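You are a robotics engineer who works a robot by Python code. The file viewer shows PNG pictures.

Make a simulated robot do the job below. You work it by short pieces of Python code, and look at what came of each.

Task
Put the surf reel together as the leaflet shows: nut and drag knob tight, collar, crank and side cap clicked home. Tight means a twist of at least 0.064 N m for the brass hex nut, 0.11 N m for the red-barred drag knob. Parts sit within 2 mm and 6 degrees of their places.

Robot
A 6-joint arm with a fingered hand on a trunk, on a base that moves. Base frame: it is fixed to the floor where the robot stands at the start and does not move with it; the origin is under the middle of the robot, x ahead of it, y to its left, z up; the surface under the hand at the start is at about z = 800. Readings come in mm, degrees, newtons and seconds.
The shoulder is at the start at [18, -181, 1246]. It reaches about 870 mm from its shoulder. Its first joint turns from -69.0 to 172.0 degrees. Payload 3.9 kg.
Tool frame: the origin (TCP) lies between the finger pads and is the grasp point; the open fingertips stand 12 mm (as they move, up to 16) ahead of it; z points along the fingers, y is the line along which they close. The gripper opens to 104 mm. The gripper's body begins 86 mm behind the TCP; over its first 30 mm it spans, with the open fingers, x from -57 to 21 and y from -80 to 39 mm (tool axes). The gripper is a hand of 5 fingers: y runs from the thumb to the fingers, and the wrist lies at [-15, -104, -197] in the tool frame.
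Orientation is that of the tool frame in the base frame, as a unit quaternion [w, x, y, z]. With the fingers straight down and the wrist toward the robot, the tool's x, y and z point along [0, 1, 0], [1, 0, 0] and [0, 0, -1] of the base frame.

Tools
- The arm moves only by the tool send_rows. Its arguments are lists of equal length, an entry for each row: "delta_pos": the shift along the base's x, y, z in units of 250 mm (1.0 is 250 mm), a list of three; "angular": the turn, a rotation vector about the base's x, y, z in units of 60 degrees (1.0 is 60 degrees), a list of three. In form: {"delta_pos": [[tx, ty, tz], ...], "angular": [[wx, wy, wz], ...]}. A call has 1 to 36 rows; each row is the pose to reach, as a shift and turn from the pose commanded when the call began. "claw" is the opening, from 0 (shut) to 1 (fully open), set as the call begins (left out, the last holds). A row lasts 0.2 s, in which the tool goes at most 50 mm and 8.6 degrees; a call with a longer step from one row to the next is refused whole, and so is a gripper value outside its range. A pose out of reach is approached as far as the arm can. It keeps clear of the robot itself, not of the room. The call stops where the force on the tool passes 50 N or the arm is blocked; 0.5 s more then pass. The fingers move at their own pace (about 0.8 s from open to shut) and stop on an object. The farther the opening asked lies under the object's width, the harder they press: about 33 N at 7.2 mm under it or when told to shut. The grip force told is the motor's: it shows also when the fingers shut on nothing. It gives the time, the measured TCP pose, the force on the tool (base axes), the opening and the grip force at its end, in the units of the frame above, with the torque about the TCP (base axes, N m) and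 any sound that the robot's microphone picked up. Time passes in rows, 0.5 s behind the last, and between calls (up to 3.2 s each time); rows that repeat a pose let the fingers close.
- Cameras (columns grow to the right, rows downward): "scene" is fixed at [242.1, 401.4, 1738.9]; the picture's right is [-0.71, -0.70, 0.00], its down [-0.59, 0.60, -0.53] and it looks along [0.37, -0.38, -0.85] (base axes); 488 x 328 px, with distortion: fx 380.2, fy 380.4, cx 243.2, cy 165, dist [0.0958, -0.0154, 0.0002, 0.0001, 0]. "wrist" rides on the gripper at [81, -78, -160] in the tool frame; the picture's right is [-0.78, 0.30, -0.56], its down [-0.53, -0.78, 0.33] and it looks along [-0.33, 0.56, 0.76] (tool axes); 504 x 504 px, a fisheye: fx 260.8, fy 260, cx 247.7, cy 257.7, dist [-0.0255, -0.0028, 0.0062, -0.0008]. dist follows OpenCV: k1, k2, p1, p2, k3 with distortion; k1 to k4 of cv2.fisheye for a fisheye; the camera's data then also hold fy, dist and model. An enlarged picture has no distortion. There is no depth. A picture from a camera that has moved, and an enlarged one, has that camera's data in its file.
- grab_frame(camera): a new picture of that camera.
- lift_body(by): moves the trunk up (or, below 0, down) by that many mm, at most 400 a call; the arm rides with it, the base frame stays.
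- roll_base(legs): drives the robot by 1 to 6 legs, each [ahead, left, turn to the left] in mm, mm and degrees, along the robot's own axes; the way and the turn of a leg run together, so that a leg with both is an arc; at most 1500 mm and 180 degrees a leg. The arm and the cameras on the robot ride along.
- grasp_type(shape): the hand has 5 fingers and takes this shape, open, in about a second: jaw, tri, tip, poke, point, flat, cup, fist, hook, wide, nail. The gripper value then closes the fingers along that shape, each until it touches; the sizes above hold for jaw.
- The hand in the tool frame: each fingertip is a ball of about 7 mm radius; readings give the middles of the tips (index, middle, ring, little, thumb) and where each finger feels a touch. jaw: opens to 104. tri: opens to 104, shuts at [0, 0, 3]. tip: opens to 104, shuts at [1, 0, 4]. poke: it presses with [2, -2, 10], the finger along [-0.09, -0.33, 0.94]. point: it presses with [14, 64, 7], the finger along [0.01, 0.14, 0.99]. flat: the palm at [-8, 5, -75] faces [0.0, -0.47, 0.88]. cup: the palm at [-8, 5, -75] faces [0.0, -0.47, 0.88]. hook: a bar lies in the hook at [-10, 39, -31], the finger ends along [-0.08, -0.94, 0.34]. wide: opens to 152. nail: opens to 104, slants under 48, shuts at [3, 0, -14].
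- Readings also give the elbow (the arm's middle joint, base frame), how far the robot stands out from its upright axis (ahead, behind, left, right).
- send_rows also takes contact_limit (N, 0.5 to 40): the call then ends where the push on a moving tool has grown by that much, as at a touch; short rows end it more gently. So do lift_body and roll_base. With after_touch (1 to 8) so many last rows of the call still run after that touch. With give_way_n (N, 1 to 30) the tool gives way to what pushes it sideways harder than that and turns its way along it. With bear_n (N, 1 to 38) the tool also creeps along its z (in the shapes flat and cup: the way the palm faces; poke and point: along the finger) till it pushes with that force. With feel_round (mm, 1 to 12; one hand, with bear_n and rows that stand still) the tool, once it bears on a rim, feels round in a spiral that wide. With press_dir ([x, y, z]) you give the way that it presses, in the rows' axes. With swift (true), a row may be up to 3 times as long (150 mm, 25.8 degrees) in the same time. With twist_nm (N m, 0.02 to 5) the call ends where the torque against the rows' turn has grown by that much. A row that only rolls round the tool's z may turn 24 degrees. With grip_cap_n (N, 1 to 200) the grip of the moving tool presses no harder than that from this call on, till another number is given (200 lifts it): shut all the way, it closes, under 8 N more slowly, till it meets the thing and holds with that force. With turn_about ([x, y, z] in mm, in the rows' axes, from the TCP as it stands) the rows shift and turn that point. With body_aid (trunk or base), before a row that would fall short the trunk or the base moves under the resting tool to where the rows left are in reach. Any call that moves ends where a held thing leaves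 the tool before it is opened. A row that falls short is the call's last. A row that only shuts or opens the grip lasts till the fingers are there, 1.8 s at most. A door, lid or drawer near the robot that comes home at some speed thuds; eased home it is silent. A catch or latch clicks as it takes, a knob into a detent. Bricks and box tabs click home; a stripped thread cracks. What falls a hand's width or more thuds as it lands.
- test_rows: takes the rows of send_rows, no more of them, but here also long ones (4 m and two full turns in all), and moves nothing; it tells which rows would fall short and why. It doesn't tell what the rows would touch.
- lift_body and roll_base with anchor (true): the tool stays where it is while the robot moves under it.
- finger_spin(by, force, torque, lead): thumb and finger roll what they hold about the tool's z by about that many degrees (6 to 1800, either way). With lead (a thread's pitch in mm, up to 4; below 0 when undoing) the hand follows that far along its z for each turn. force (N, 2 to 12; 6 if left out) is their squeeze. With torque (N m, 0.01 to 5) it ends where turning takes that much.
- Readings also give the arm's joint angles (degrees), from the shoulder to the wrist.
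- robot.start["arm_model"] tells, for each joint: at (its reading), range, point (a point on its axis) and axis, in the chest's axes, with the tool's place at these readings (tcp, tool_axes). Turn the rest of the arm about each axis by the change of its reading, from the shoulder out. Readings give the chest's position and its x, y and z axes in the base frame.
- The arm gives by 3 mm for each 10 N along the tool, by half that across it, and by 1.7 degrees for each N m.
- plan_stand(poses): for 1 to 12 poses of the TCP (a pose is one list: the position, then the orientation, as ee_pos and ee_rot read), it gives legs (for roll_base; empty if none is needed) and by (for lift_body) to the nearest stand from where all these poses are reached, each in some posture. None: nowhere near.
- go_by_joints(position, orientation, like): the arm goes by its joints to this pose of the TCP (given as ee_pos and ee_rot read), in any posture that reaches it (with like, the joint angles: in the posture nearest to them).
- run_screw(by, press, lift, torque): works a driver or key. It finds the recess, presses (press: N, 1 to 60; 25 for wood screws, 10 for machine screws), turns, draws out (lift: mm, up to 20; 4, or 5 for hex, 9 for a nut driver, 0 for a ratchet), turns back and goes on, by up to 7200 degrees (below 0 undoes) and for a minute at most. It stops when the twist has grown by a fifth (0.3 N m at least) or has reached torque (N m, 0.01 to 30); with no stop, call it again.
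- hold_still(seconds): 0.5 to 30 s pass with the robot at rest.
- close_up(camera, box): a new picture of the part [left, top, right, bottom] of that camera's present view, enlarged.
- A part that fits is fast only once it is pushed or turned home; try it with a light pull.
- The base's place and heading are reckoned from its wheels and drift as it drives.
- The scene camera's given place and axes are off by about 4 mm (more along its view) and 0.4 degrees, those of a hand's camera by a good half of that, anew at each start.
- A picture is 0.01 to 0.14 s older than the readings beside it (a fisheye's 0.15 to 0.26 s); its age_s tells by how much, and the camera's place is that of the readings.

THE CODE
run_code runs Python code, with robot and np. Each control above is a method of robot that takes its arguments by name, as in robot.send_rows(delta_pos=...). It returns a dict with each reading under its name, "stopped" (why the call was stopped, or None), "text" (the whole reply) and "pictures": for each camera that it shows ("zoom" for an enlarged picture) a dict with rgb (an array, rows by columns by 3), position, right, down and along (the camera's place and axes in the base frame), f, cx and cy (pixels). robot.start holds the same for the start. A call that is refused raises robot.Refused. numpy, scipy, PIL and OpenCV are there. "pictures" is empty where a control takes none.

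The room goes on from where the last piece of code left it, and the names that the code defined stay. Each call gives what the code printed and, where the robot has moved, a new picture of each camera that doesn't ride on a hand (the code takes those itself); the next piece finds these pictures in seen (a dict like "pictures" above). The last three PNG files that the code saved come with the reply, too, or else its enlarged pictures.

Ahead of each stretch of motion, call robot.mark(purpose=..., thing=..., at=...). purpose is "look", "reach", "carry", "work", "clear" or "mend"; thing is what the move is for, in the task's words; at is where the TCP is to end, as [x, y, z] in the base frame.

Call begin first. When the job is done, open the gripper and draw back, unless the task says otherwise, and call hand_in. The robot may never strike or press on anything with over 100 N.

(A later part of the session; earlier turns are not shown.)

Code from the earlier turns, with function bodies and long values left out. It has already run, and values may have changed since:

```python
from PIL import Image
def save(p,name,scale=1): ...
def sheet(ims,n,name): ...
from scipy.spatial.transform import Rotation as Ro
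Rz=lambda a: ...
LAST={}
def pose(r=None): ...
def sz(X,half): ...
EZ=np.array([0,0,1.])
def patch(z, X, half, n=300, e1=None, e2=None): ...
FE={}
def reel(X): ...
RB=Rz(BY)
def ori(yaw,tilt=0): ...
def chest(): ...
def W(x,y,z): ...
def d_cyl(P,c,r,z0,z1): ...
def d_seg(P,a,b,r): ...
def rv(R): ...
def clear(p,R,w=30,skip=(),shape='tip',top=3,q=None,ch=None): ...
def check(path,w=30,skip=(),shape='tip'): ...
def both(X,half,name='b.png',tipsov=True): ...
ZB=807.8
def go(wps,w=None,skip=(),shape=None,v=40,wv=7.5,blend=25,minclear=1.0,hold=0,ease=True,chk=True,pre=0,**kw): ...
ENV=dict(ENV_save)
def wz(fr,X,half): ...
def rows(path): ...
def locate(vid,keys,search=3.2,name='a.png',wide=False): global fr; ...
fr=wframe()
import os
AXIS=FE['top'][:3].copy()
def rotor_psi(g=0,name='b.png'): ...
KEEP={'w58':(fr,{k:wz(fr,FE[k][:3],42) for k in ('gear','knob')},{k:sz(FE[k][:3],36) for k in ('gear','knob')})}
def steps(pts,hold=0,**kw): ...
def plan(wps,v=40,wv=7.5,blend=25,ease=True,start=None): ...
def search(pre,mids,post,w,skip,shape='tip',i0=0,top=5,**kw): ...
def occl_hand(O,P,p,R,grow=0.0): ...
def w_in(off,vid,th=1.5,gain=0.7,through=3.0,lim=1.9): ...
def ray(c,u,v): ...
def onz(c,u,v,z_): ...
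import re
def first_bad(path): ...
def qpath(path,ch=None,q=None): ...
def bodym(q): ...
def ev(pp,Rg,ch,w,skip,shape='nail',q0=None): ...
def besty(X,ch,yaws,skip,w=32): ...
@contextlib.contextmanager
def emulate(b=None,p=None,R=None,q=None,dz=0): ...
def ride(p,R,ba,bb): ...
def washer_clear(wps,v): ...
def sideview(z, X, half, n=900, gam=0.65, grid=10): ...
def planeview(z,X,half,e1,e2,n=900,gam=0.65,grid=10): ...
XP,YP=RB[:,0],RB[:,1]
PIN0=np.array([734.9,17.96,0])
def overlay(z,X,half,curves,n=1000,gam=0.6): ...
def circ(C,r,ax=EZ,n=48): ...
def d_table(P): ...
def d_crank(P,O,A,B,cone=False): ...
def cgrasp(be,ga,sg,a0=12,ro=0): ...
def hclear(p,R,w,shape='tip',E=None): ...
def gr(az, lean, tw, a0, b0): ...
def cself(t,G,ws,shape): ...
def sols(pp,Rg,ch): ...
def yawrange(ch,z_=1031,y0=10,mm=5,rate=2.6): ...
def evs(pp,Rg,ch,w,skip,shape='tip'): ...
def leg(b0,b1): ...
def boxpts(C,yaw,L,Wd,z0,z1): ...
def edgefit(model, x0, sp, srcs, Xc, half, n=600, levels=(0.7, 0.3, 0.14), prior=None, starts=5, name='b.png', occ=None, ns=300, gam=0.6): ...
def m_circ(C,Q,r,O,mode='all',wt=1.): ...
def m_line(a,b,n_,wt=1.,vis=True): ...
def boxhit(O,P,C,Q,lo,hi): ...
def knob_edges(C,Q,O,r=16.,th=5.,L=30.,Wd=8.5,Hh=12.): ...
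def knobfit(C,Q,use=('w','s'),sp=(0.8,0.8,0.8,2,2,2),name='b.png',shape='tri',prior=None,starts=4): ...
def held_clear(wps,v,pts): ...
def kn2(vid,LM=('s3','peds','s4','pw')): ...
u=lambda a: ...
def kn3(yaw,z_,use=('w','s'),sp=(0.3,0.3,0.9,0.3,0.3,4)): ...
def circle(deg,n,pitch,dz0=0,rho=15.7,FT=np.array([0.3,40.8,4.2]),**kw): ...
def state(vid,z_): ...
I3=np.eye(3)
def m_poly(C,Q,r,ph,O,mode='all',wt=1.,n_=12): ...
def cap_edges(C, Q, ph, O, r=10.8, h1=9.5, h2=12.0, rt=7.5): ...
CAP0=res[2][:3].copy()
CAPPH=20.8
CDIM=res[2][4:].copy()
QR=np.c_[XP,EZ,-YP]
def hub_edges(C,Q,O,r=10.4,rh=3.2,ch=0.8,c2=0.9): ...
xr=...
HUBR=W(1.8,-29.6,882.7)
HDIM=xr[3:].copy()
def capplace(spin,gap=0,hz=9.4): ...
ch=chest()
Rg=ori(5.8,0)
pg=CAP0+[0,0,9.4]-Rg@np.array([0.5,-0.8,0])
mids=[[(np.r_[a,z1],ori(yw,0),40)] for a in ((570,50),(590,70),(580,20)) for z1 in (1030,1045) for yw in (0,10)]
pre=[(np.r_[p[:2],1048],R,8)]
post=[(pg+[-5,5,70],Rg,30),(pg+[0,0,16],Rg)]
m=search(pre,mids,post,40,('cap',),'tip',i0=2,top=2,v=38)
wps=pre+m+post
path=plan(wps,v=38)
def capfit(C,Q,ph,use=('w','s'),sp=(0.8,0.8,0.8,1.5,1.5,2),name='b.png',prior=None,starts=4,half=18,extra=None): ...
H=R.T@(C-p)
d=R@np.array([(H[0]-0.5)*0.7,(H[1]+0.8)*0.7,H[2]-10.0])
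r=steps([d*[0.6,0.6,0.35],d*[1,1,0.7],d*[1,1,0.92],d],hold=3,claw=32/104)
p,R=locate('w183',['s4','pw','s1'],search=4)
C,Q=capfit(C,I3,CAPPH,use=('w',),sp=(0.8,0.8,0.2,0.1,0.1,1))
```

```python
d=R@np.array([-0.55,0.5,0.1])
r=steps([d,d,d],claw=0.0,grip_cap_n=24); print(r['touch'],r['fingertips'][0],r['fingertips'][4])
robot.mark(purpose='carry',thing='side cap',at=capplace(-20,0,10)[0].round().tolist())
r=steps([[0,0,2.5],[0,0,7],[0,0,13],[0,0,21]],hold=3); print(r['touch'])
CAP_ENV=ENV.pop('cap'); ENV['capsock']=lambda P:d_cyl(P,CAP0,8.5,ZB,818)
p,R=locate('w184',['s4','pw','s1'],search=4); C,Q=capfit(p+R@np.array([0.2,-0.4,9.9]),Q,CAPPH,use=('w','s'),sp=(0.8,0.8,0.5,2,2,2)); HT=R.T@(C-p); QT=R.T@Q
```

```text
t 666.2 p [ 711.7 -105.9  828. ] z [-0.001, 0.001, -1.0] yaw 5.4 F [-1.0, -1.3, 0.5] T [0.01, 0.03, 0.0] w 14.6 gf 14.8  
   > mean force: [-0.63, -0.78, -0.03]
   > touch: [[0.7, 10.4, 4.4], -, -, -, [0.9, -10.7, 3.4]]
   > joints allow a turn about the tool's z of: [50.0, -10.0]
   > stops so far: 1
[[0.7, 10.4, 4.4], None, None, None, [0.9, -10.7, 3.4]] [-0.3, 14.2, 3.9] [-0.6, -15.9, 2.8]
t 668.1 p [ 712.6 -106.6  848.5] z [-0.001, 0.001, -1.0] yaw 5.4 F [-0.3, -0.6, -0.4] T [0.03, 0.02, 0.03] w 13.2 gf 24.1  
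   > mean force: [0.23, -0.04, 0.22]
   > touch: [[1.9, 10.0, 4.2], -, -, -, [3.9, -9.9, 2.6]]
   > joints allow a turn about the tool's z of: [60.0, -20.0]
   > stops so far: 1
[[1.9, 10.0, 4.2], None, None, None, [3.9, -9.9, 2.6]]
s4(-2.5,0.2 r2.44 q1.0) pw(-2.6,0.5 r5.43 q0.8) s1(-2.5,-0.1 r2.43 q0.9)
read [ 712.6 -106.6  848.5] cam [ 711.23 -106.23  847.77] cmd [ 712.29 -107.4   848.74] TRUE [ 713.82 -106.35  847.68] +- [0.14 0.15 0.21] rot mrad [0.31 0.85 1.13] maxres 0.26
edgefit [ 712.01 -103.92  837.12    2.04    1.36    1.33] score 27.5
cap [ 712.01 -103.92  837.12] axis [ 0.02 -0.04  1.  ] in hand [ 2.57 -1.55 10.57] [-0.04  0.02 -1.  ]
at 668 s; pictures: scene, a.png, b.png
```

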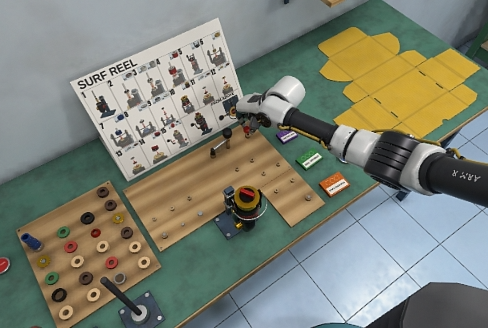

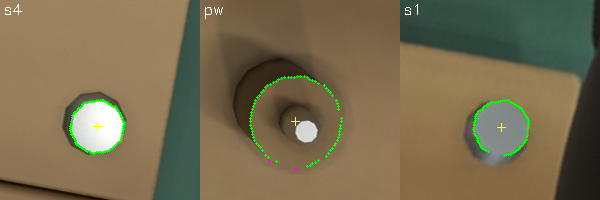

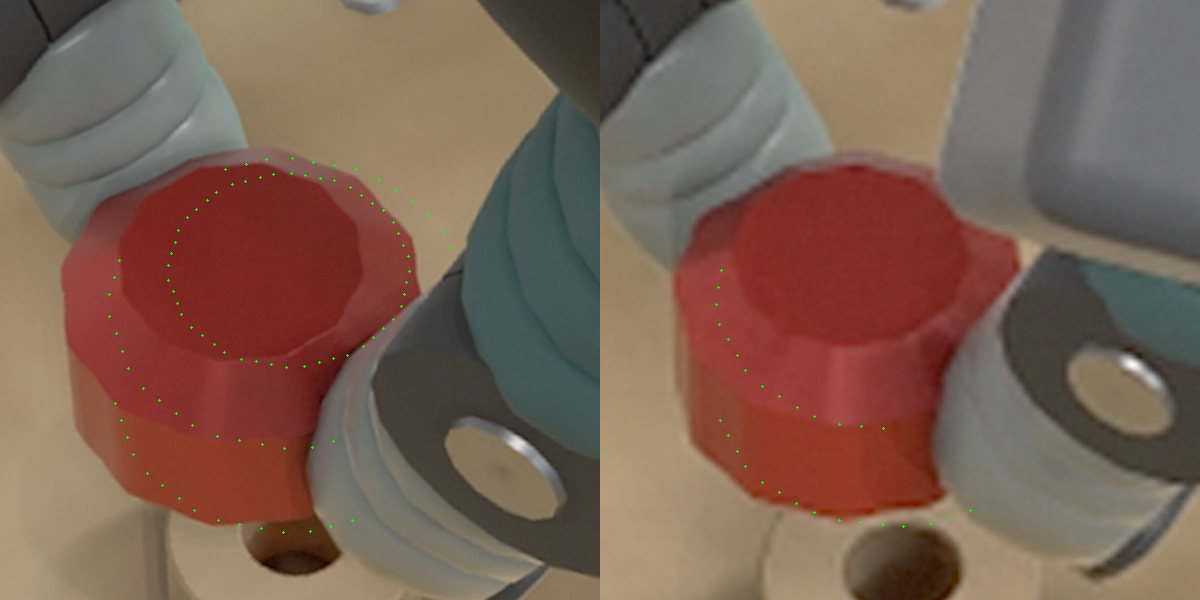

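```python
C,Q=capfit(p+R@np.array([4.0,0.3,9.9]),I3,CAPPH,use=('w',),sp=(1.2,1.2,0.4,3,3,6),starts=8); HT=R.T@(C-p); QT=R.T@Q; print(np.degrees(Ro.from_matrix(Q).as_rotvec()))
print(LAST['fingertips'])
```

```text
edgefit [ 713.7  -101.81  838.47    1.04    1.01  -11.45] score 68.0
cap [ 713.7  -101.81  838.47] axis [ 0.02 -0.02  1.  ] in hand [4.51 0.34 9.22] [-0.02  0.01 -1.  ]
[  1.04   1.01 -11.45]
[[0.7, 14.5, 3.7], [-8.0, -1.6, -59.3], [-25.2, -4.8, -64.9], [-36.6, -5.7, -69.7], [4.2, -14.7, 2.9]]
at 668 s; pictures: b.png
```

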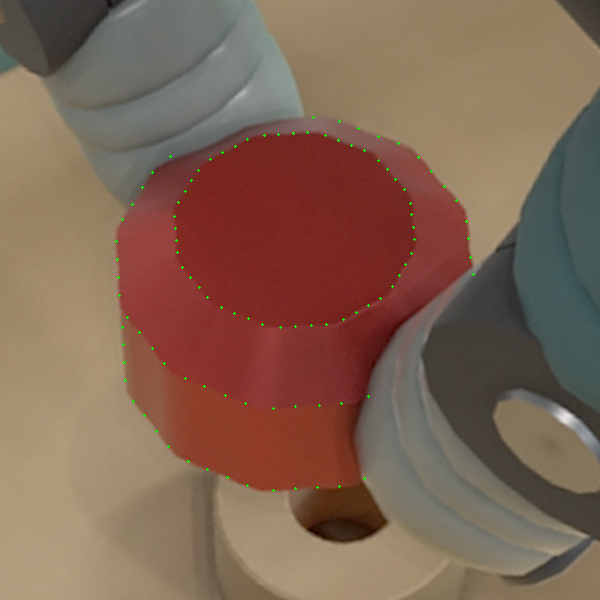

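```python
def align(R0,a_t,a_w):
    n_=R0@a_t; ax=np.cross(n_,a_w); s=np.linalg.norm(ax)
    return R0 if s<1e-9 else Ro.from_rotvec(ax/s*np.arctan2(s,n_@a_w)).as_matrix()@R0
def slerp(Ra,Rb,t): return Ro.from_rotvec(rv(Rb@Ra.T)*t).as_matrix()@Ra
SPIN=-20; Rq=capplace(SPIN)[1]; ph=HUBR-YP*26-Rq@HT; p,R=pose(); mids=[]
for a in ((640,-70),(610,-50),(650,-40)):
  for z1 in (900,930):
    for t in (0.35,0.5):
      for b in (30,55):
        mids.append([(np.r_[a,z1],slerp(R,Rq,t),40),(ph-YP*b+XP*b*0.5+[0,0,8],slerp(R,Rq,0.88),25)])
pre=[(p+[-3,0,20],R,12)]
m=search(pre,mids,[(ph,Rq)],14,(),'tip',i0=1,top=3,v=36); wps=pre+m+[(ph,Rq)]; path=plan(wps,v=36); check(path,14,(),'tip')
CPP=np.vstack([circ(HT,10.8,n=12),circ(HT+[0,0,8],3,n=6)]); print(held_clear(wps,36,CPP)); print(np.round(qpath(path))); print(robot.test_rows(**rows(path+[(ph+YP*27,Rq)]))['text'][:80])
```

```text
244 {'n': 19, 'dq': 7, 'tot': 154, 'err': np.float64(0.2), 'mm': np.float64(42.2), 'cl': (17.6, 'board', 'prox3', 18)} [([640, -70, 900], -13), ([494.0, 26.0, 889.0], -20)]
244 {'n': 19, 'dq': 7, 'tot': 154, 'err': np.float64(0.2), 'mm': np.float64(42.3), 'cl': (17.6, 'board', 'prox3', 18)} [([610, -50, 900], -19), ([494.0, 26.0, 889.0], -20)]
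246 {'n': 19, 'dq': 7, 'tot': 156, 'err': np.float64(0.2), 'mm': np.float64(42.3), 'cl': (17.6, 'board', 'prox3', 18)} [([650, -40, 900], -13), ([494.0, 26.0, 889.0], -20)]
rows 19 clear [(17.6, 'board', 'prox3', 18), (22.7, 'pedB', 'prox3', 15), (23.7, 'hubs', 'thumb', 18), (24.6, 'capsock', 'thumb', 0)] jmargin 42.2 ikerr 0.2 dq 7
[(17.6, 'hubs'), (20.6, 'hubs')]
[[ 27.  35.  49.  30. -45.   3.]
 [ 25.  37.  54.  32. -50.   8.]
 [ 22.  38.  58.  36. -53.  14.]
 [ 20.  40.  62.  40. -57.  21.]
 [ 18.  42.  65.  45. -59.  28.]
 [ 15.  44.  69.  50. -61.  34.]
 [ 11.  46.  72.  56. -61.  41.]
 [  7.  48.  76.  61. -61.  49.]
 [  3.  50.  80.  66. -58.  56.]
 [ -2.  52.  83.  71. -55.  62.]
 [ -7.  53.  87.  76. -52.  68.]
 [-11.  54.  90.  80. -47.  74.]
 [-16.  55.  93.  84. -43.  79.]
 [-20.  55.  96.  88. -38.  83.]
 [-23.  54.  98.  91. -34.  87.]
 [-24.  52.  99.  93. -32.  90.]
 [-23.  49.  99.  93. -32.  92.]
 [-23.  47.  99.  93. -31.  93.]
 [-23.  46.  99.  93. -31.  94.]]
every row is in reach
fingertips at the last pose, as now bent (base frame): [[4
at 668 s; pictures: scene
```

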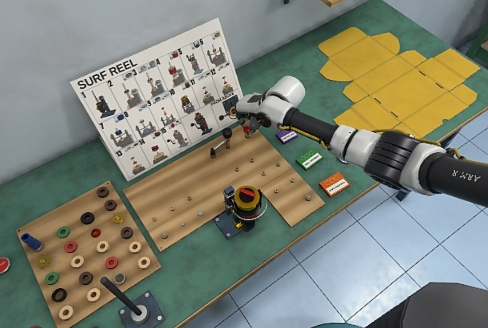

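```python
r=go(wps,hold=6,shape='tip',v=36,grip_cap_n=19); assert not r['stopped']; print(r['touch'],r['fingertips'][0],r['fingertips'][4])
p,R=locate('w185',['s3','pr','pedb','peds','s2','s4','pw'],search=4)
save(fr,'c.png',2); both(HUBR-YP*15,34,tipsov=False)
```

```text
rows 25 clear [(17.6, 'board', 'prox3', 18), (22.7, 'pedB', 'prox3', 15), (23.6, 'hubs', 'thumb', 18), (24.6, 'capsock', 'thumb', 0)] jmargin 42.2 ikerr 0.2 dq 7
t 673.9 p [481.6  57.7 881. ] z [0.179, 0.984, -0.001] yaw -10.5 F [-0.8, -0.3, 0.2] T [-0.02, 0.02, -0.01] w 12.8 gf 19.1  
   > mean force: [-0.13, 0.08, -0.03]
   > touch: [[2.0, 9.8, 3.8], -, -, -, [1.0, -9.8, 3.5]]
   > joints allow a turn about the tool's z of: [90.0, -20.0]
   > stops so far: 1
   err [-3.16 -0.69 -0.48] [-0.08 -0.03  0.09]
[[2.0, 9.8, 3.8], None, None, None, [1.0, -9.8, 3.5]] [0.7, 14.5, 3.7] [1.4, -14.9, 3.1]
s3(-3.9,-0.6 r2.15 q0.2 REJ) pr(-0.4,2.2 r8.13 q0.3 REJ) pedb(-0.5,2.1 r4.93 q0.6) peds(-0.7,2.1 r5.46 q0.5) s2(-2.6,1.6 r1.67 q0.4 REJ) s4(-0.9,2.2 r2.43 q1.0) pw(-0.9,2.6 r5.42 q0.8)
read [481.6  57.7 881. ] cam [480.97  59.19 881.73] cmd [483.23  57.35 882.53] TRUE [481.7   56.73 881.55] +- [0.17 0.15 0.39] rot mrad [ 0.56 -0.48  1.06] maxres 0.35
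at 674 s; pictures: scene, a.png, c.png, b.png
```

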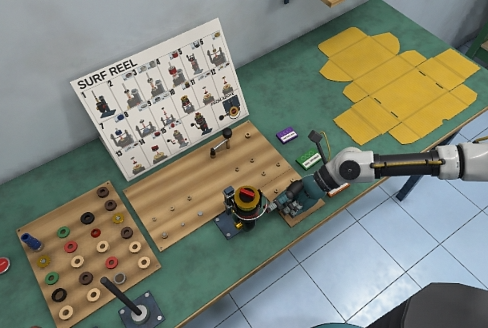

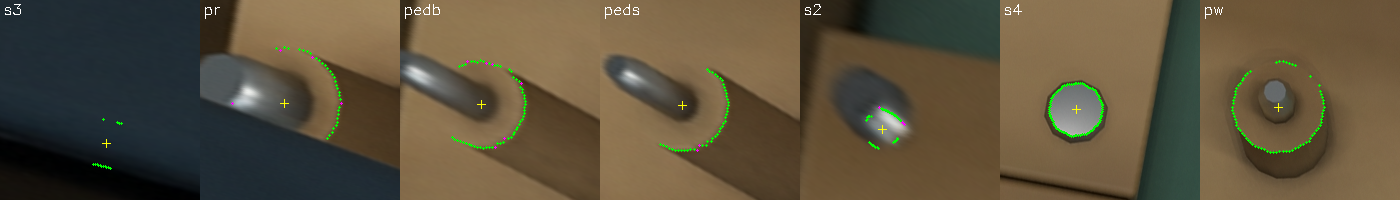

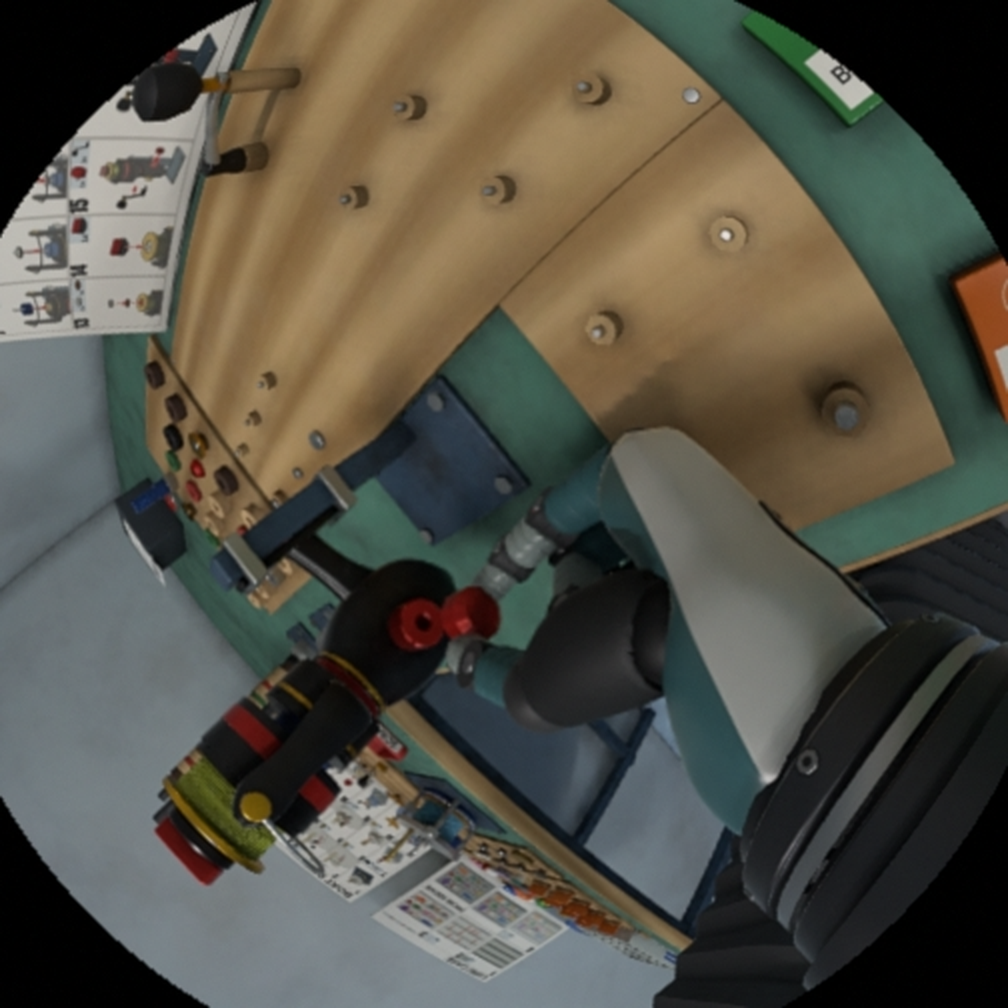

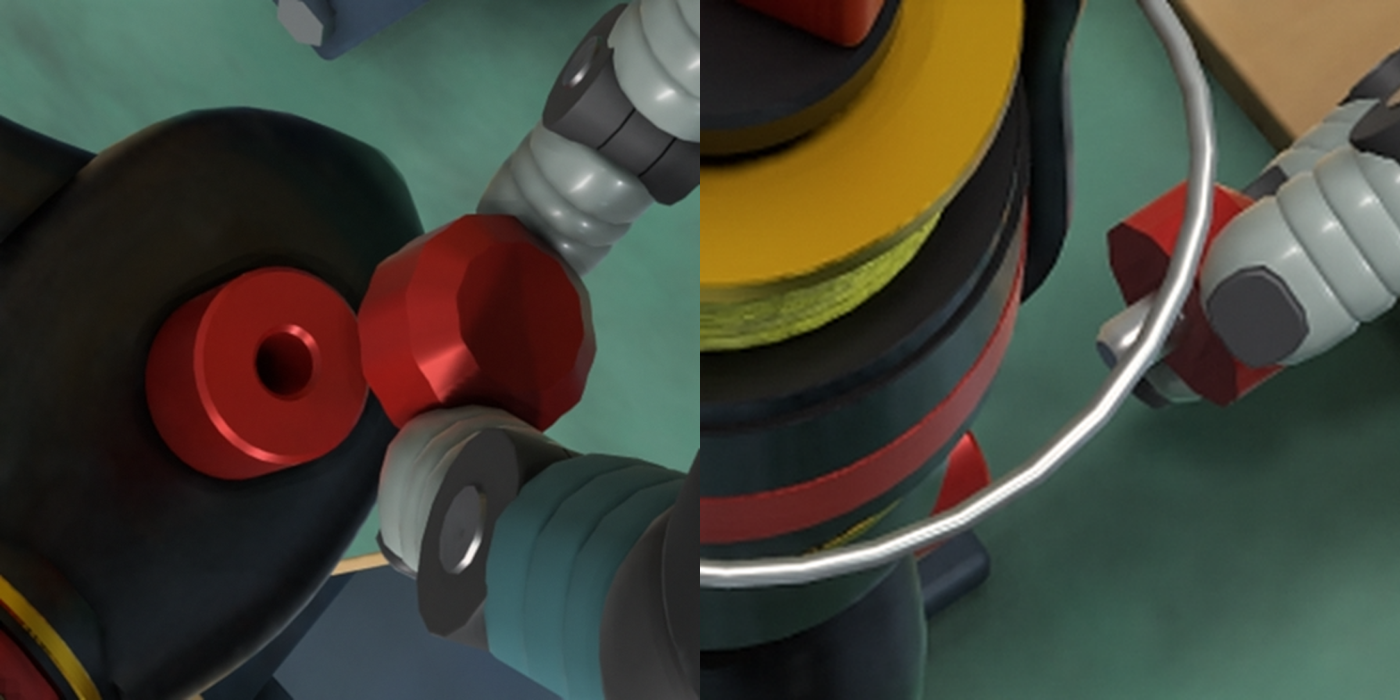

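```python
KEEP['w185']=(fr,{'crank':wz(fr,np.array([730,-10,850.]),60),'cone':wz(fr,PIN0+[0,0,830],25),'top':wz(fr,np.r_[AXIS[:2],1005],45),'reel':wz(fr,np.r_[AXIS[:2],950],95),'hubr':wz(fr,HUBR,22)},{})
xh=edgefit(lambda x,O:hub_edges(W(*x[:3]),QR,O,*HDIM),reel(HUBR),[0.6,0.3,0.6],[KEEP['w185'][1]['hubr']],HUBR,16,name='a.png',starts=6,levels=(0.35,0.18,0.09))
xh2=edgefit(lambda x,O:hub_edges(W(*x[:3]),QR,O,*HDIM),xh,[0.5,0.5,0.5],[KEEP['w185'][1]['hubr'],KEEP['w162'][1]['hubr']],HUBR,16,name=None,starts=6,levels=(0.35,0.18,0.09))
C,Q=capfit(p+R@np.array([2.5,0,9.4]),R@QT,CAPPH,use=('w',),sp=(1.2,0.4,1.2,3,3,6),starts=8); print(reel(C),RB.T@Q[:,2])
im=np.asarray(KEEP['w185'][1]['top']['rgb']).astype(np.uint8); Image.fromarray((255*(im/255.)**0.6).astype(np.uint8)).resize((900,900)).save('c.png')
```

```text
edgefit [  2.02 -29.32 883.4 ] score 114.3
edgefit [  2.01 -29.25 883.37] score 195.0
edgefit [486.25  65.21 883.02  -1.1    0.74   9.33] score 70.7
cap [486.25  65.21 883.02] axis [-0.17 -0.98 -0.03] in hand [ 3.31 -0.37  9.14] [-0.    0.03 -1.  ]
[ -2.31 -57.85 883.02] [ 0.01 -1.   -0.03]
at 674 s; pictures: a.png, b.png, c.png
```

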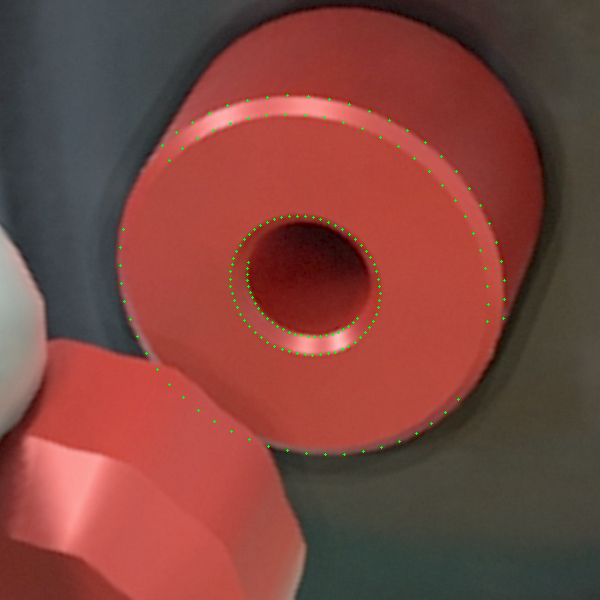

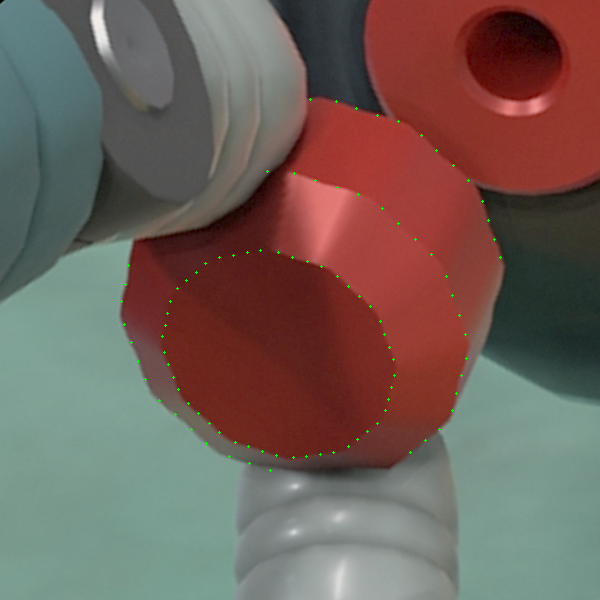

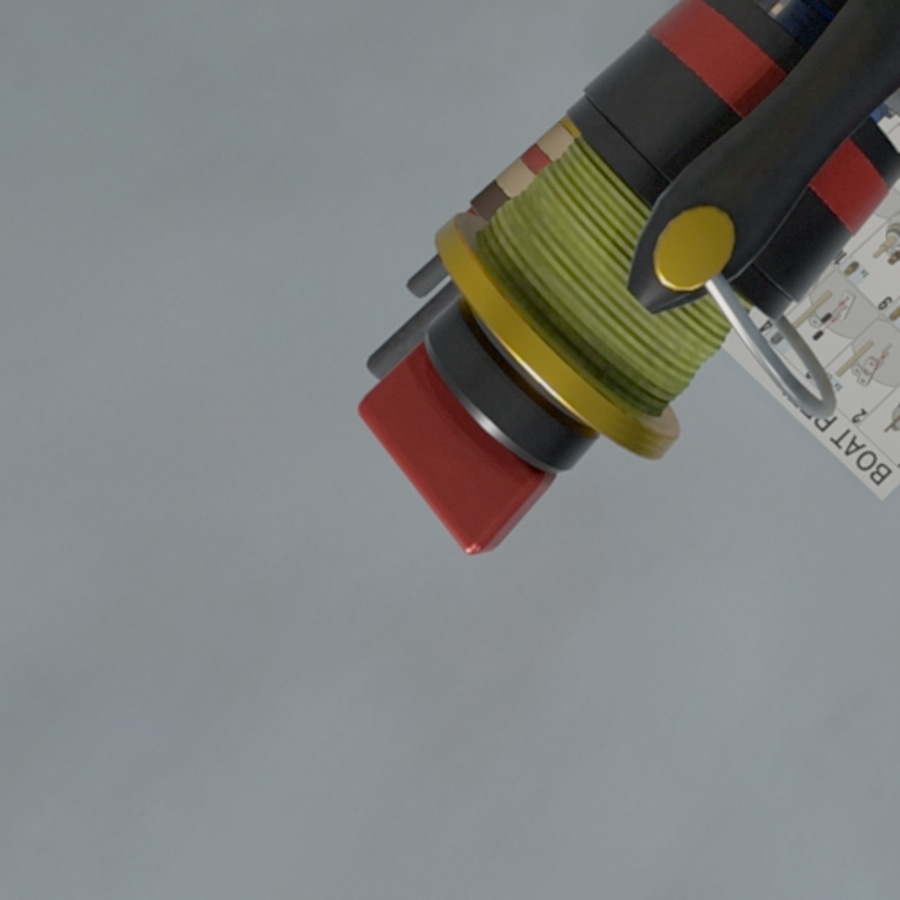

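```python
HUBR=W(*xh2); HT=R.T@(C-p); QT=R.T@Q
def polyline(C,Q,r,ph): return m_poly(C,Q,r,ph,C+Q[:,2]*100)[0]
cv_=[polyline(C,Q,CDIM[0],CAPPH),polyline(C+Q[:,2]*9,Q,CDIM[0],CAPPH),circ(C,3,Q[:,2],24),circ(C-Q[:,2]*8,3,Q[:,2],24),circ(HUBR,10.67,YP),circ(HUBR+YP*10,10.67,YP)]
Image.fromarray(overlay(sz(C+YP*10,28),C+YP*10,26,cv_,900)).save('a.png')
```

```text
at 674 s; pictures: a.png
```

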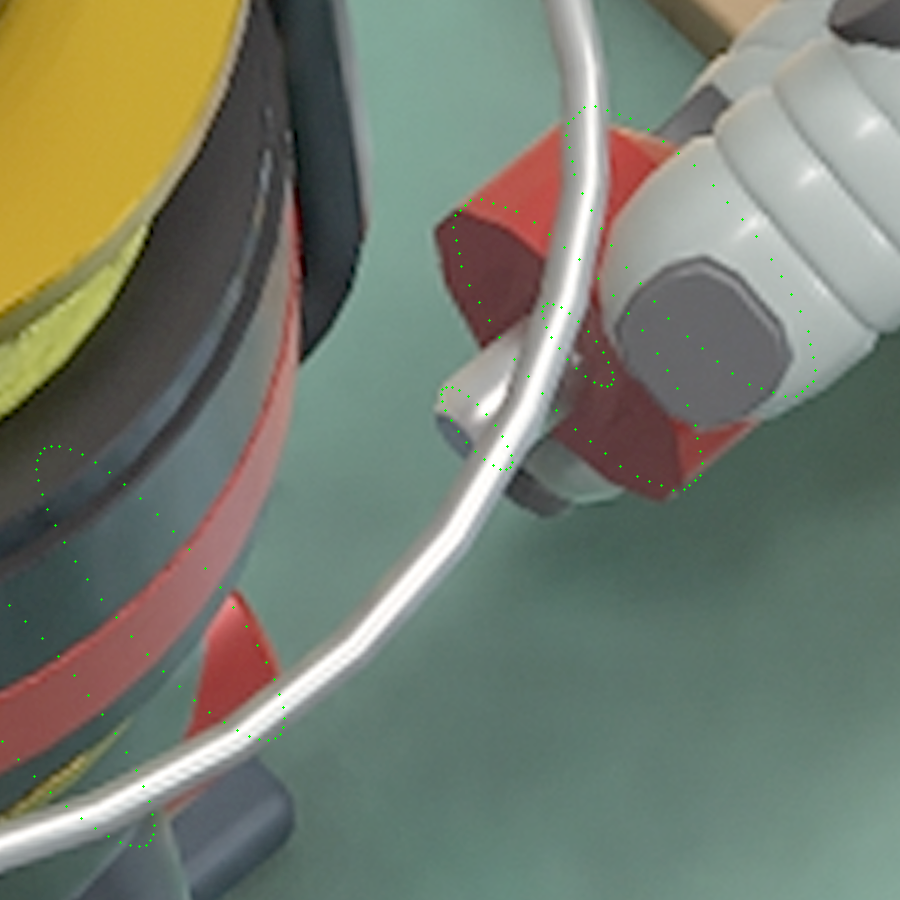

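```python
HT=np.array([2.9,0.05,10.06]); HUBR=W(2.15,-29.8,883.7)
p,R=pose(); cur=p+R@HT; e=RB.T@(HUBR-cur); print(e)
d=RB@np.array([e[0]*0.85,e[1]-11.5,(e[2]-0.24)*0.85])
r=steps([d*0.3,d*0.62,d*0.88,d],hold=4)
def cap_hub(vid,name='b.png'):
    p,R=locate(vid,['pedb','peds','s4','pw'],search=3); C0=p+R@HT
    C,Q=capfit(C0,R@QT,CAPPH,use=('w',),sp=(0.8,0.3,0.8,1.5,1.5,3),prior=lambda x:40*((R.T@(x[:3]-p))[2]-HT[2])**2,name='c.png'); a=np.array(Image.open('c.png'))
    def occ(O,P):
        m=occl_hand(O,P,p,R); D=P-O
        for h_ in (0,4.5,9):
            c_=C+Q[:,2]*h_; t=((c_-O)@Q[:,2])/(D@Q[:,2]); m|=np.linalg.norm(O+D*t[:,None]-c_,axis=1)<11.3
        return m
    xh=edgefit(lambda x,O:hub_edges(W(*x[:3]),QR,O,*HDIM),reel(HUBR),[0.6,0.03,0.6],[wz(fr,HUBR,22)],HUBR,18,name='c.png',starts=5,levels=(0.35,0.18,0.09),occ=occ); b=np.array(Image.open('c.png'))
    sheet([a,b],2,name); os.remove('c.png'); tip=reel(C-Q[:,2]*8)-xh; print('underside',(reel(C)-xh).round(2),'pin tip',tip.round(2),'axis',(RB.T@Q[:,2]).round(3)); return tip,reel(C)-xh
tip,und=cap_hub('w186')
```

```text
[ 4.7  27.13  1.22]
t 675.6 p [490.9  71.8 883.5] z [0.179, 0.984, -0.001] yaw -10.5 F [0.4, -0.8, -0.4] T [0.01, 0.01, -0.03] w 12.8 gf 18.7  
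   > mean force: [-0.02, 0.1, 0.04]
   > touch: [[1.3, 9.7, 4.3], -, -, -, [1.2, -9.8, 2.9]]
   > joints allow a turn about the tool's z of: [90.0, -30.0]
   > stops so far: 1
pedb(-0.5,1.2 r4.87 q0.6) peds(-0.7,1.3 r5.48 q0.4 REJ) s4(-2.0,1.1 r2.44 q1.0) pw(-1.8,1.4 r5.43 q0.8)
read [490.9  71.8 883.5] cam [489.93  73.79 882.35] cmd [489.99  72.   883.36] TRUE [491.33  72.31 882.08] +- [0.18 0.17 0.4 ] rot mrad [0.43 0.04 3.13] maxres 0.32
edgefit [495.77  81.66 882.98  -0.35  -0.14   0.76] score 68.8
cap [495.77  81.66 882.98] axis [-0.17 -0.99 -0.02] in hand [2.85 0.05 9.99] [ 0.    0.03 -1.  ]
edgefit [  2.03 -29.8  883.99] score 35.7
underside [  2.04 -10.15  -1.02] pin tip [ 1.92 -2.15 -0.85] axis [ 0.01 -1.   -0.02]
at 676 s; pictures: scene, a.png, b.png
```

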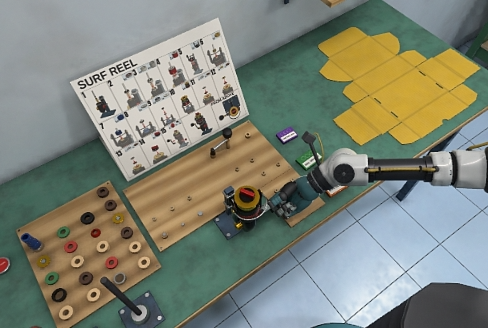

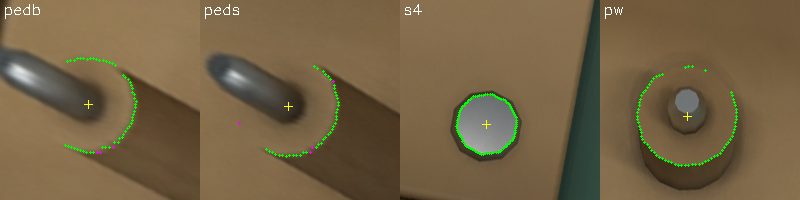

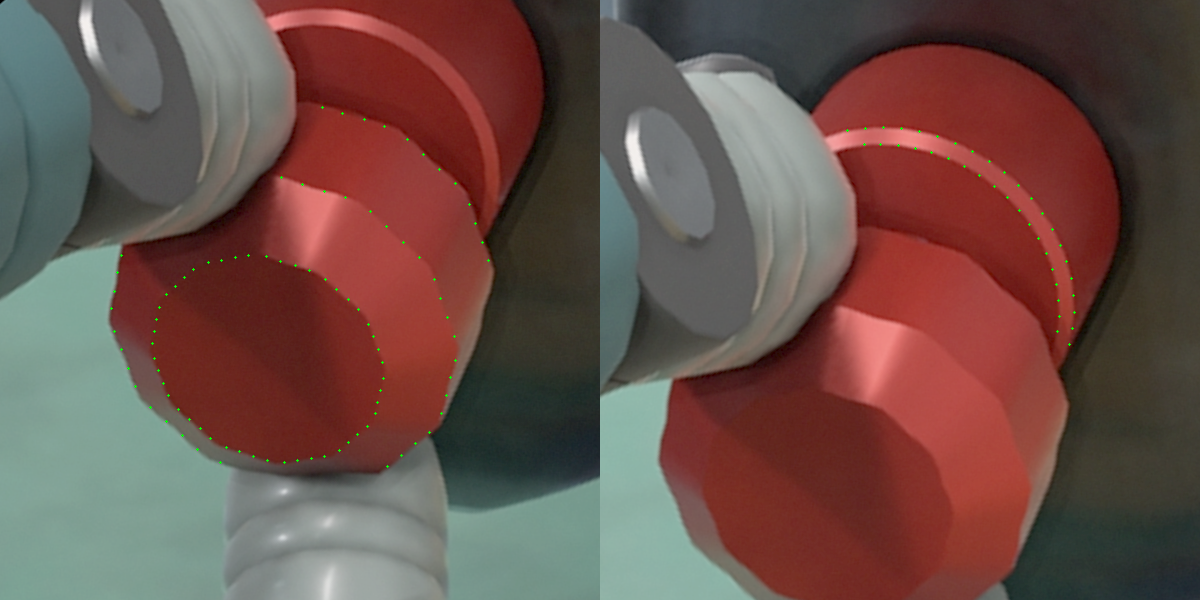

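```python
d=RB@np.array([-tip[0]*0.62,0.3,-tip[2]*0.62])
r=steps([d*0.5,d],hold=4)
tip,und=cap_hub('w187')
```

```text
t 676.9 p [488.9  74.3 882.9] z [0.179, 0.984, -0.001] yaw -10.5 F [-0.1, -0.2, 0.7] T [0.0, -0.06, 0.01] w 12.8 gf 18.4  
   > mean force: [-0.09, 0.08, 0.04]
   > touch: [[1.9, 10.0, 3.7], -, -, -, [1.7, -10.2, 3.3]]
   > joints allow a turn about the tool's z of: [90.0, -30.0]
   > stops so far: 1
pedb(-1.0,2.0 r4.92 q0.6) peds(-1.1,2.0 r5.55 q0.5) s4(-1.8,2.0 r2.43 q1.0) pw(-1.7,2.3 r5.42 q0.8)
read [488.9  74.3 882.9] cam [488.92  76.27 882.43] cmd [488.87  72.51 883.89] TRUE [490.36  74.03 882.26] +- [0.15 0.17 0.36] rot mrad [ 0.24 -0.28  1.67] maxres 0.34
edgefit [495.21  83.31 883.28  -0.06  -0.3   -0.52] score 68.4
cap [495.21  83.31 883.28] axis [-0.17 -0.98 -0.02] in hand [3.29 0.09 9.99] [-0.    0.02 -1.  ]
edgefit [  2.01 -29.8  883.57] score 38.8
underside [ 1.22 -8.63 -0.29] pin tip [ 1.14 -0.63 -0.12] axis [ 0.01 -1.   -0.02]
at 677 s; pictures: scene, a.png, b.png
```

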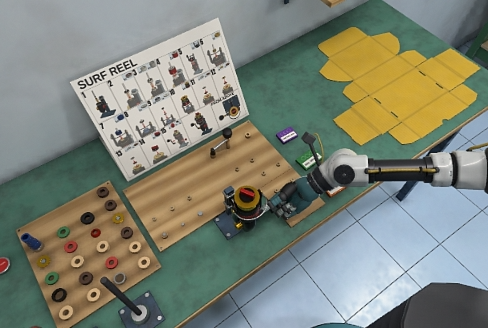

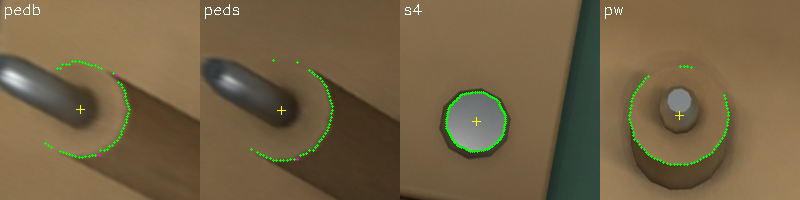

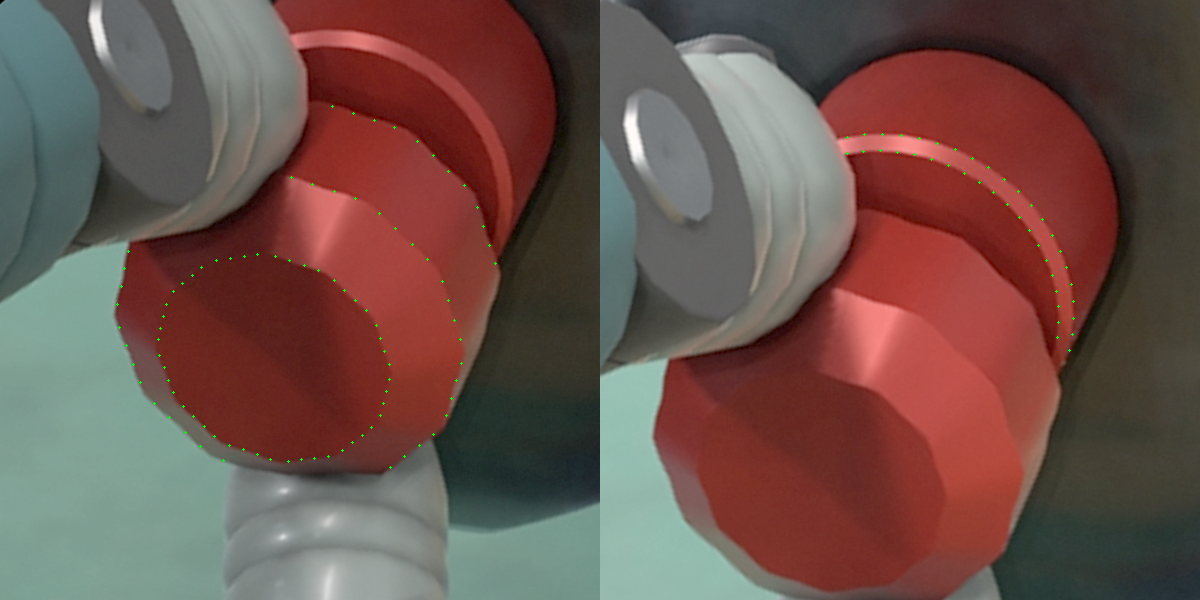

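```python
robot.mark(purpose='work',thing='side cap',at=(pose()[0]+YP*9).round().tolist())
d=RB@np.array([-0.9,0,0.1])
r=steps([d*0.6,d+YP*0.3]+[d+YP*s for s in (0.9,1.6,2.4,3.4,4.6,5.8,7,8,9)],hold=1,contact_limit=4); print(RB.T@np.array(r['force']),r.get('sound'))
tip,und=cap_hub('w188')
```

```text
t 679.6 p [490.   81.5 883.6] z [0.182, 0.983, -0.004] yaw -11.1 F [-1.5, -1.3, -2.9] T [-0.03, 0.0, 0.02] w 12.9 gf 19.4  
   > touch: [[2.0, 9.2, 4.2], -, -, -, [1.8, -9.9, 2.7]]
   > joints allow a turn about the tool's z of: [90.0, -30.0]
   > stops so far: 1
[-1.24 -1.55 -2.9 ] None
pedb(-0.9,-1.3 r5.03 q0.3 REJ) peds(-0.4,-0.1 r5.71 q0.2 REJ) s4(-0.8,0.2 r2.46 q1.0) pw(-0.4,0.6 r5.48 q0.8)
read [490.   81.5 883.6] cam [489.88  81.49 884.95] cmd [489.61  81.53 883.99] TRUE [491.08  80.94 883.43] +- [0.35 0.2  0.69] rot mrad [ 0.77 -0.2  -0.54] maxres 0.17
edgefit [495.77  90.23 883.99  -1.32  -0.77  -1.05] score 63.8
cap [495.77  90.23 883.99] axis [-0.15 -0.99 -0.01] in hand [2.95 0.46 9.98] [ 0.02  0.02 -1.  ]
edgefit [  2.13 -29.8  883.08] score 10.4
underside [ 0.41 -1.72  0.9 ] pin tip [0.19 6.27 0.97] axis [ 0.03 -1.   -0.01]
at 680 s; pictures: scene, a.png, b.png
```

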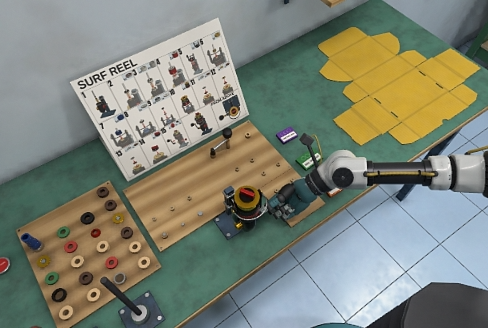

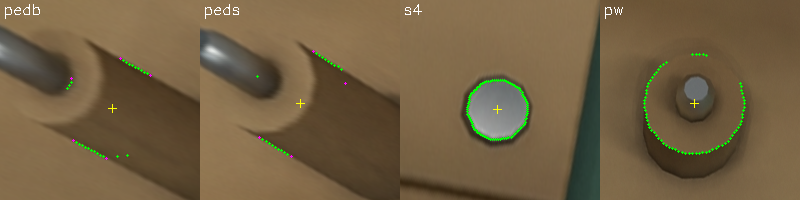

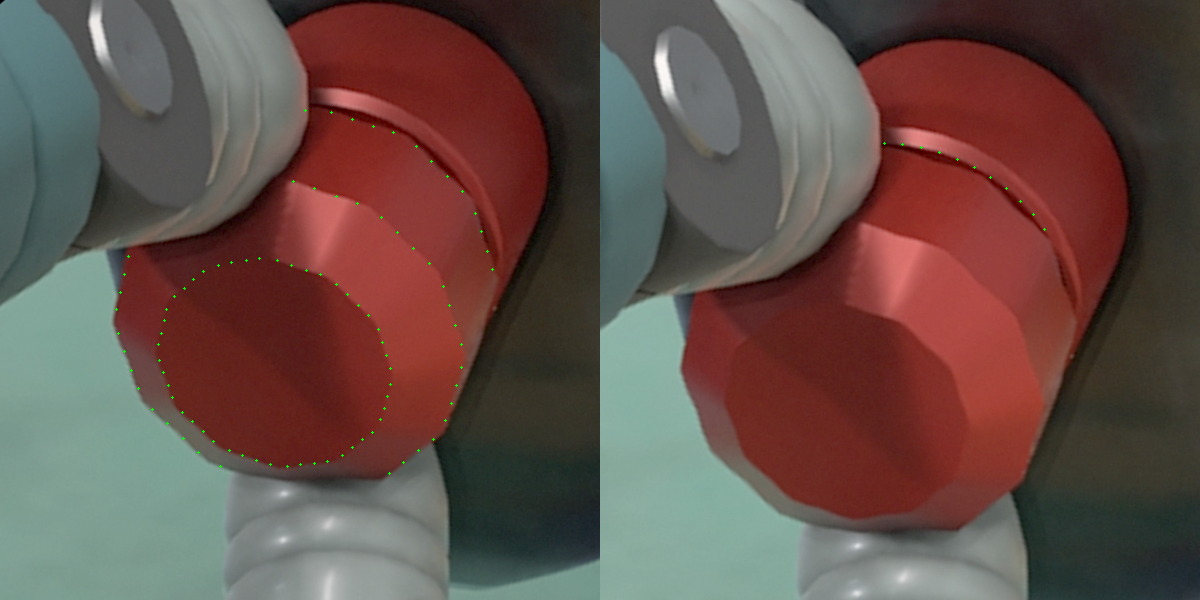

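```python
d=RB@np.array([-0.25,0,-0.6])
r=steps([d+YP*s for s in (0.6,1.2,1.8,2.4,3.0,3.6,4.2,4.8)],hold=2,contact_limit=13); print(RB.T@np.array(r['force'])); print([l for l in r['text'].split('\n') if 'ound' in l or 'click' in l])
tip,und=cap_hub('w189')
```

```text
t 681.8 p [490.8  83.9 881. ] z [0.178, 0.984, -0.002] yaw -10.5 F [-1.4, -7.3, -0.8] T [0.04, 0.04, -0.02] w 14.2 gf 18.6  
   > mean force: [-0.4, -7.29, 0.21]
   > touch: [[0.8, 8.6, 2.4], -, -, -, [1.4, -11.2, 2.8]]
   > joints allow a turn about the tool's z of: [90.0, -30.0]
   > stops so far: 1
[-0.06 -7.43 -0.8 ]
[]
pedb(-1.6,2.6 r4.93 q0.6) peds(-1.7,2.6 r5.50 q0.5) s4(-1.5,2.3 r2.44 q1.0) pw(-1.5,2.6 r5.42 q0.8)
read [490.8  83.9 881. ] cam [488.84  85.96 881.35] cmd [490.23  86.3  883.39] TRUE [490.47  83.46 881.05] +- [0.14 0.19 0.34] rot mrad [ 0.82 -0.51 -0.38] maxres 0.29
edgefit [494.81  92.8  882.27   0.49  -2.87  -3.28] score 58.9
cap [494.81  92.8  882.27] axis [-0.19 -0.98  0.02] in hand [ 2.86 -0.28  9.96] [-0.   -0.02 -1.  ]
edgefit [  1.93 -29.8  883.3 ] score 12.9
underside [-0.8   0.63 -1.02] pin tip [-0.73  8.63 -1.19] axis [-0.01 -1.    0.02]
at 682 s; pictures: scene, a.png, b.png
```

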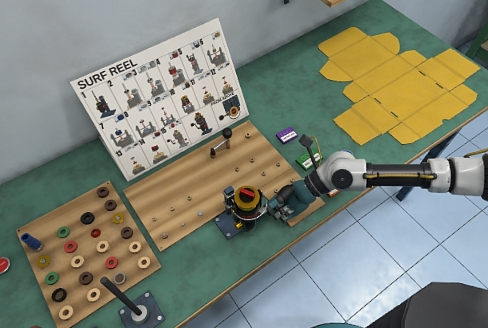

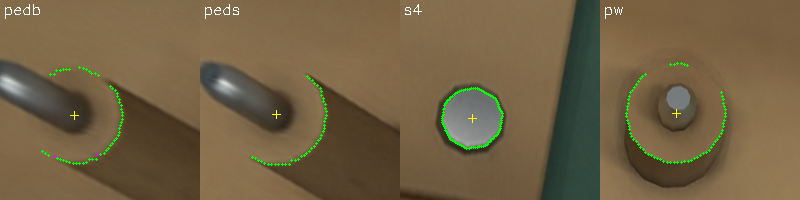

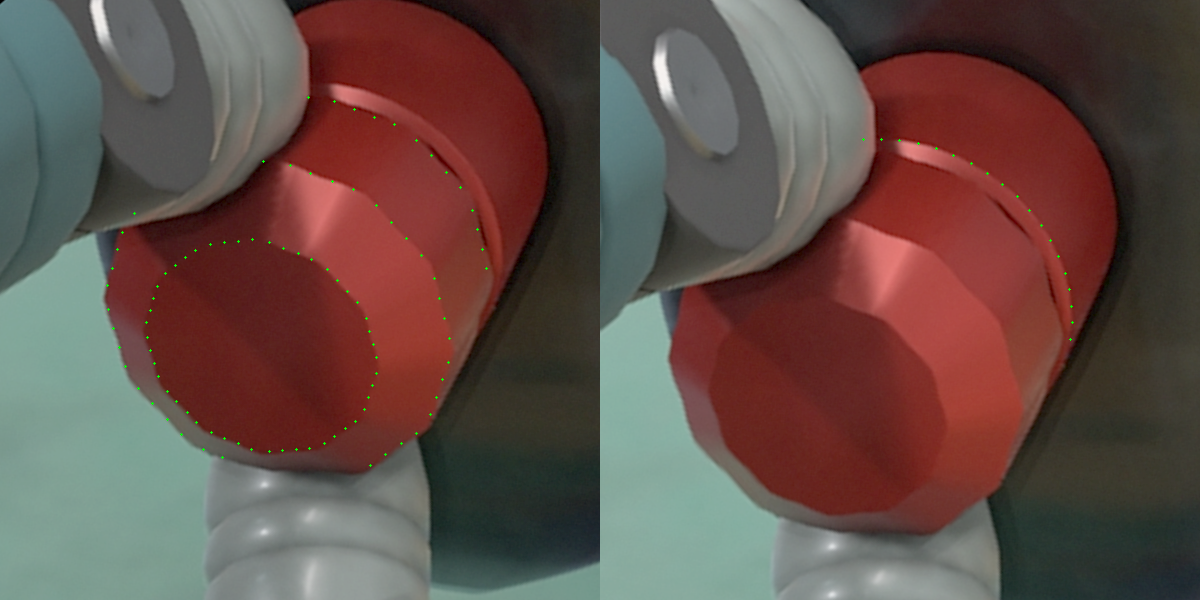

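```python
def snd(r): print('SOUND',[l for l in r['text'].split('\n') if re.search('sound|click|heard|crack|thud',l)])
r=steps([YP*s for s in (0.0,0.6,1.2,1.8,2.4,3.0,3.6,4.2)],hold=1,contact_limit=10.5,grip_cap_n=28); print(RB.T@np.array(r['force'])); snd(r)
p,R=locate('w190',['pedb','peds','s4','pw'],search=3); both(HUBR-YP*3,20,tipsov=False)
```

```text
t 683.9 p [489.7  84.2 880.7] z [0.182, 0.983, -0.004] yaw -11.1 F [1.1, -11.1, -1.7] T [0.04, 0.05, -0.04] w 13.3 gf 27.7  
   > touch: [[0.5, 8.7, 2.8], -, -, -, [2.2, -11.0, 2.8]]
   > joints allow a turn about the tool's z of: [90.0, -30.0]
   > heard: snap
   > stops so far: 1
[  3.09 -10.72  -1.7 ]
SOUND ['heard: snap']
pedb(-2.1,0.6 r4.99 q0.2 REJ) peds(-2.3,0.5 r5.70 q0.2 REJ) s4(-2.0,1.6 r2.45 q1.0) pw(-1.7,1.9 r5.45 q0.8)
read [489.7  84.2 880.7] cam [488.69  86.86 883.19] cmd [490.99  90.43 883.39] TRUE [491.1   84.88 881.51] +- [0.36 0.2  0.69] rot mrad [ 0.51 -0.47 -0.21] maxres 0.19
at 684 s; pictures: scene, a.png, b.png
```

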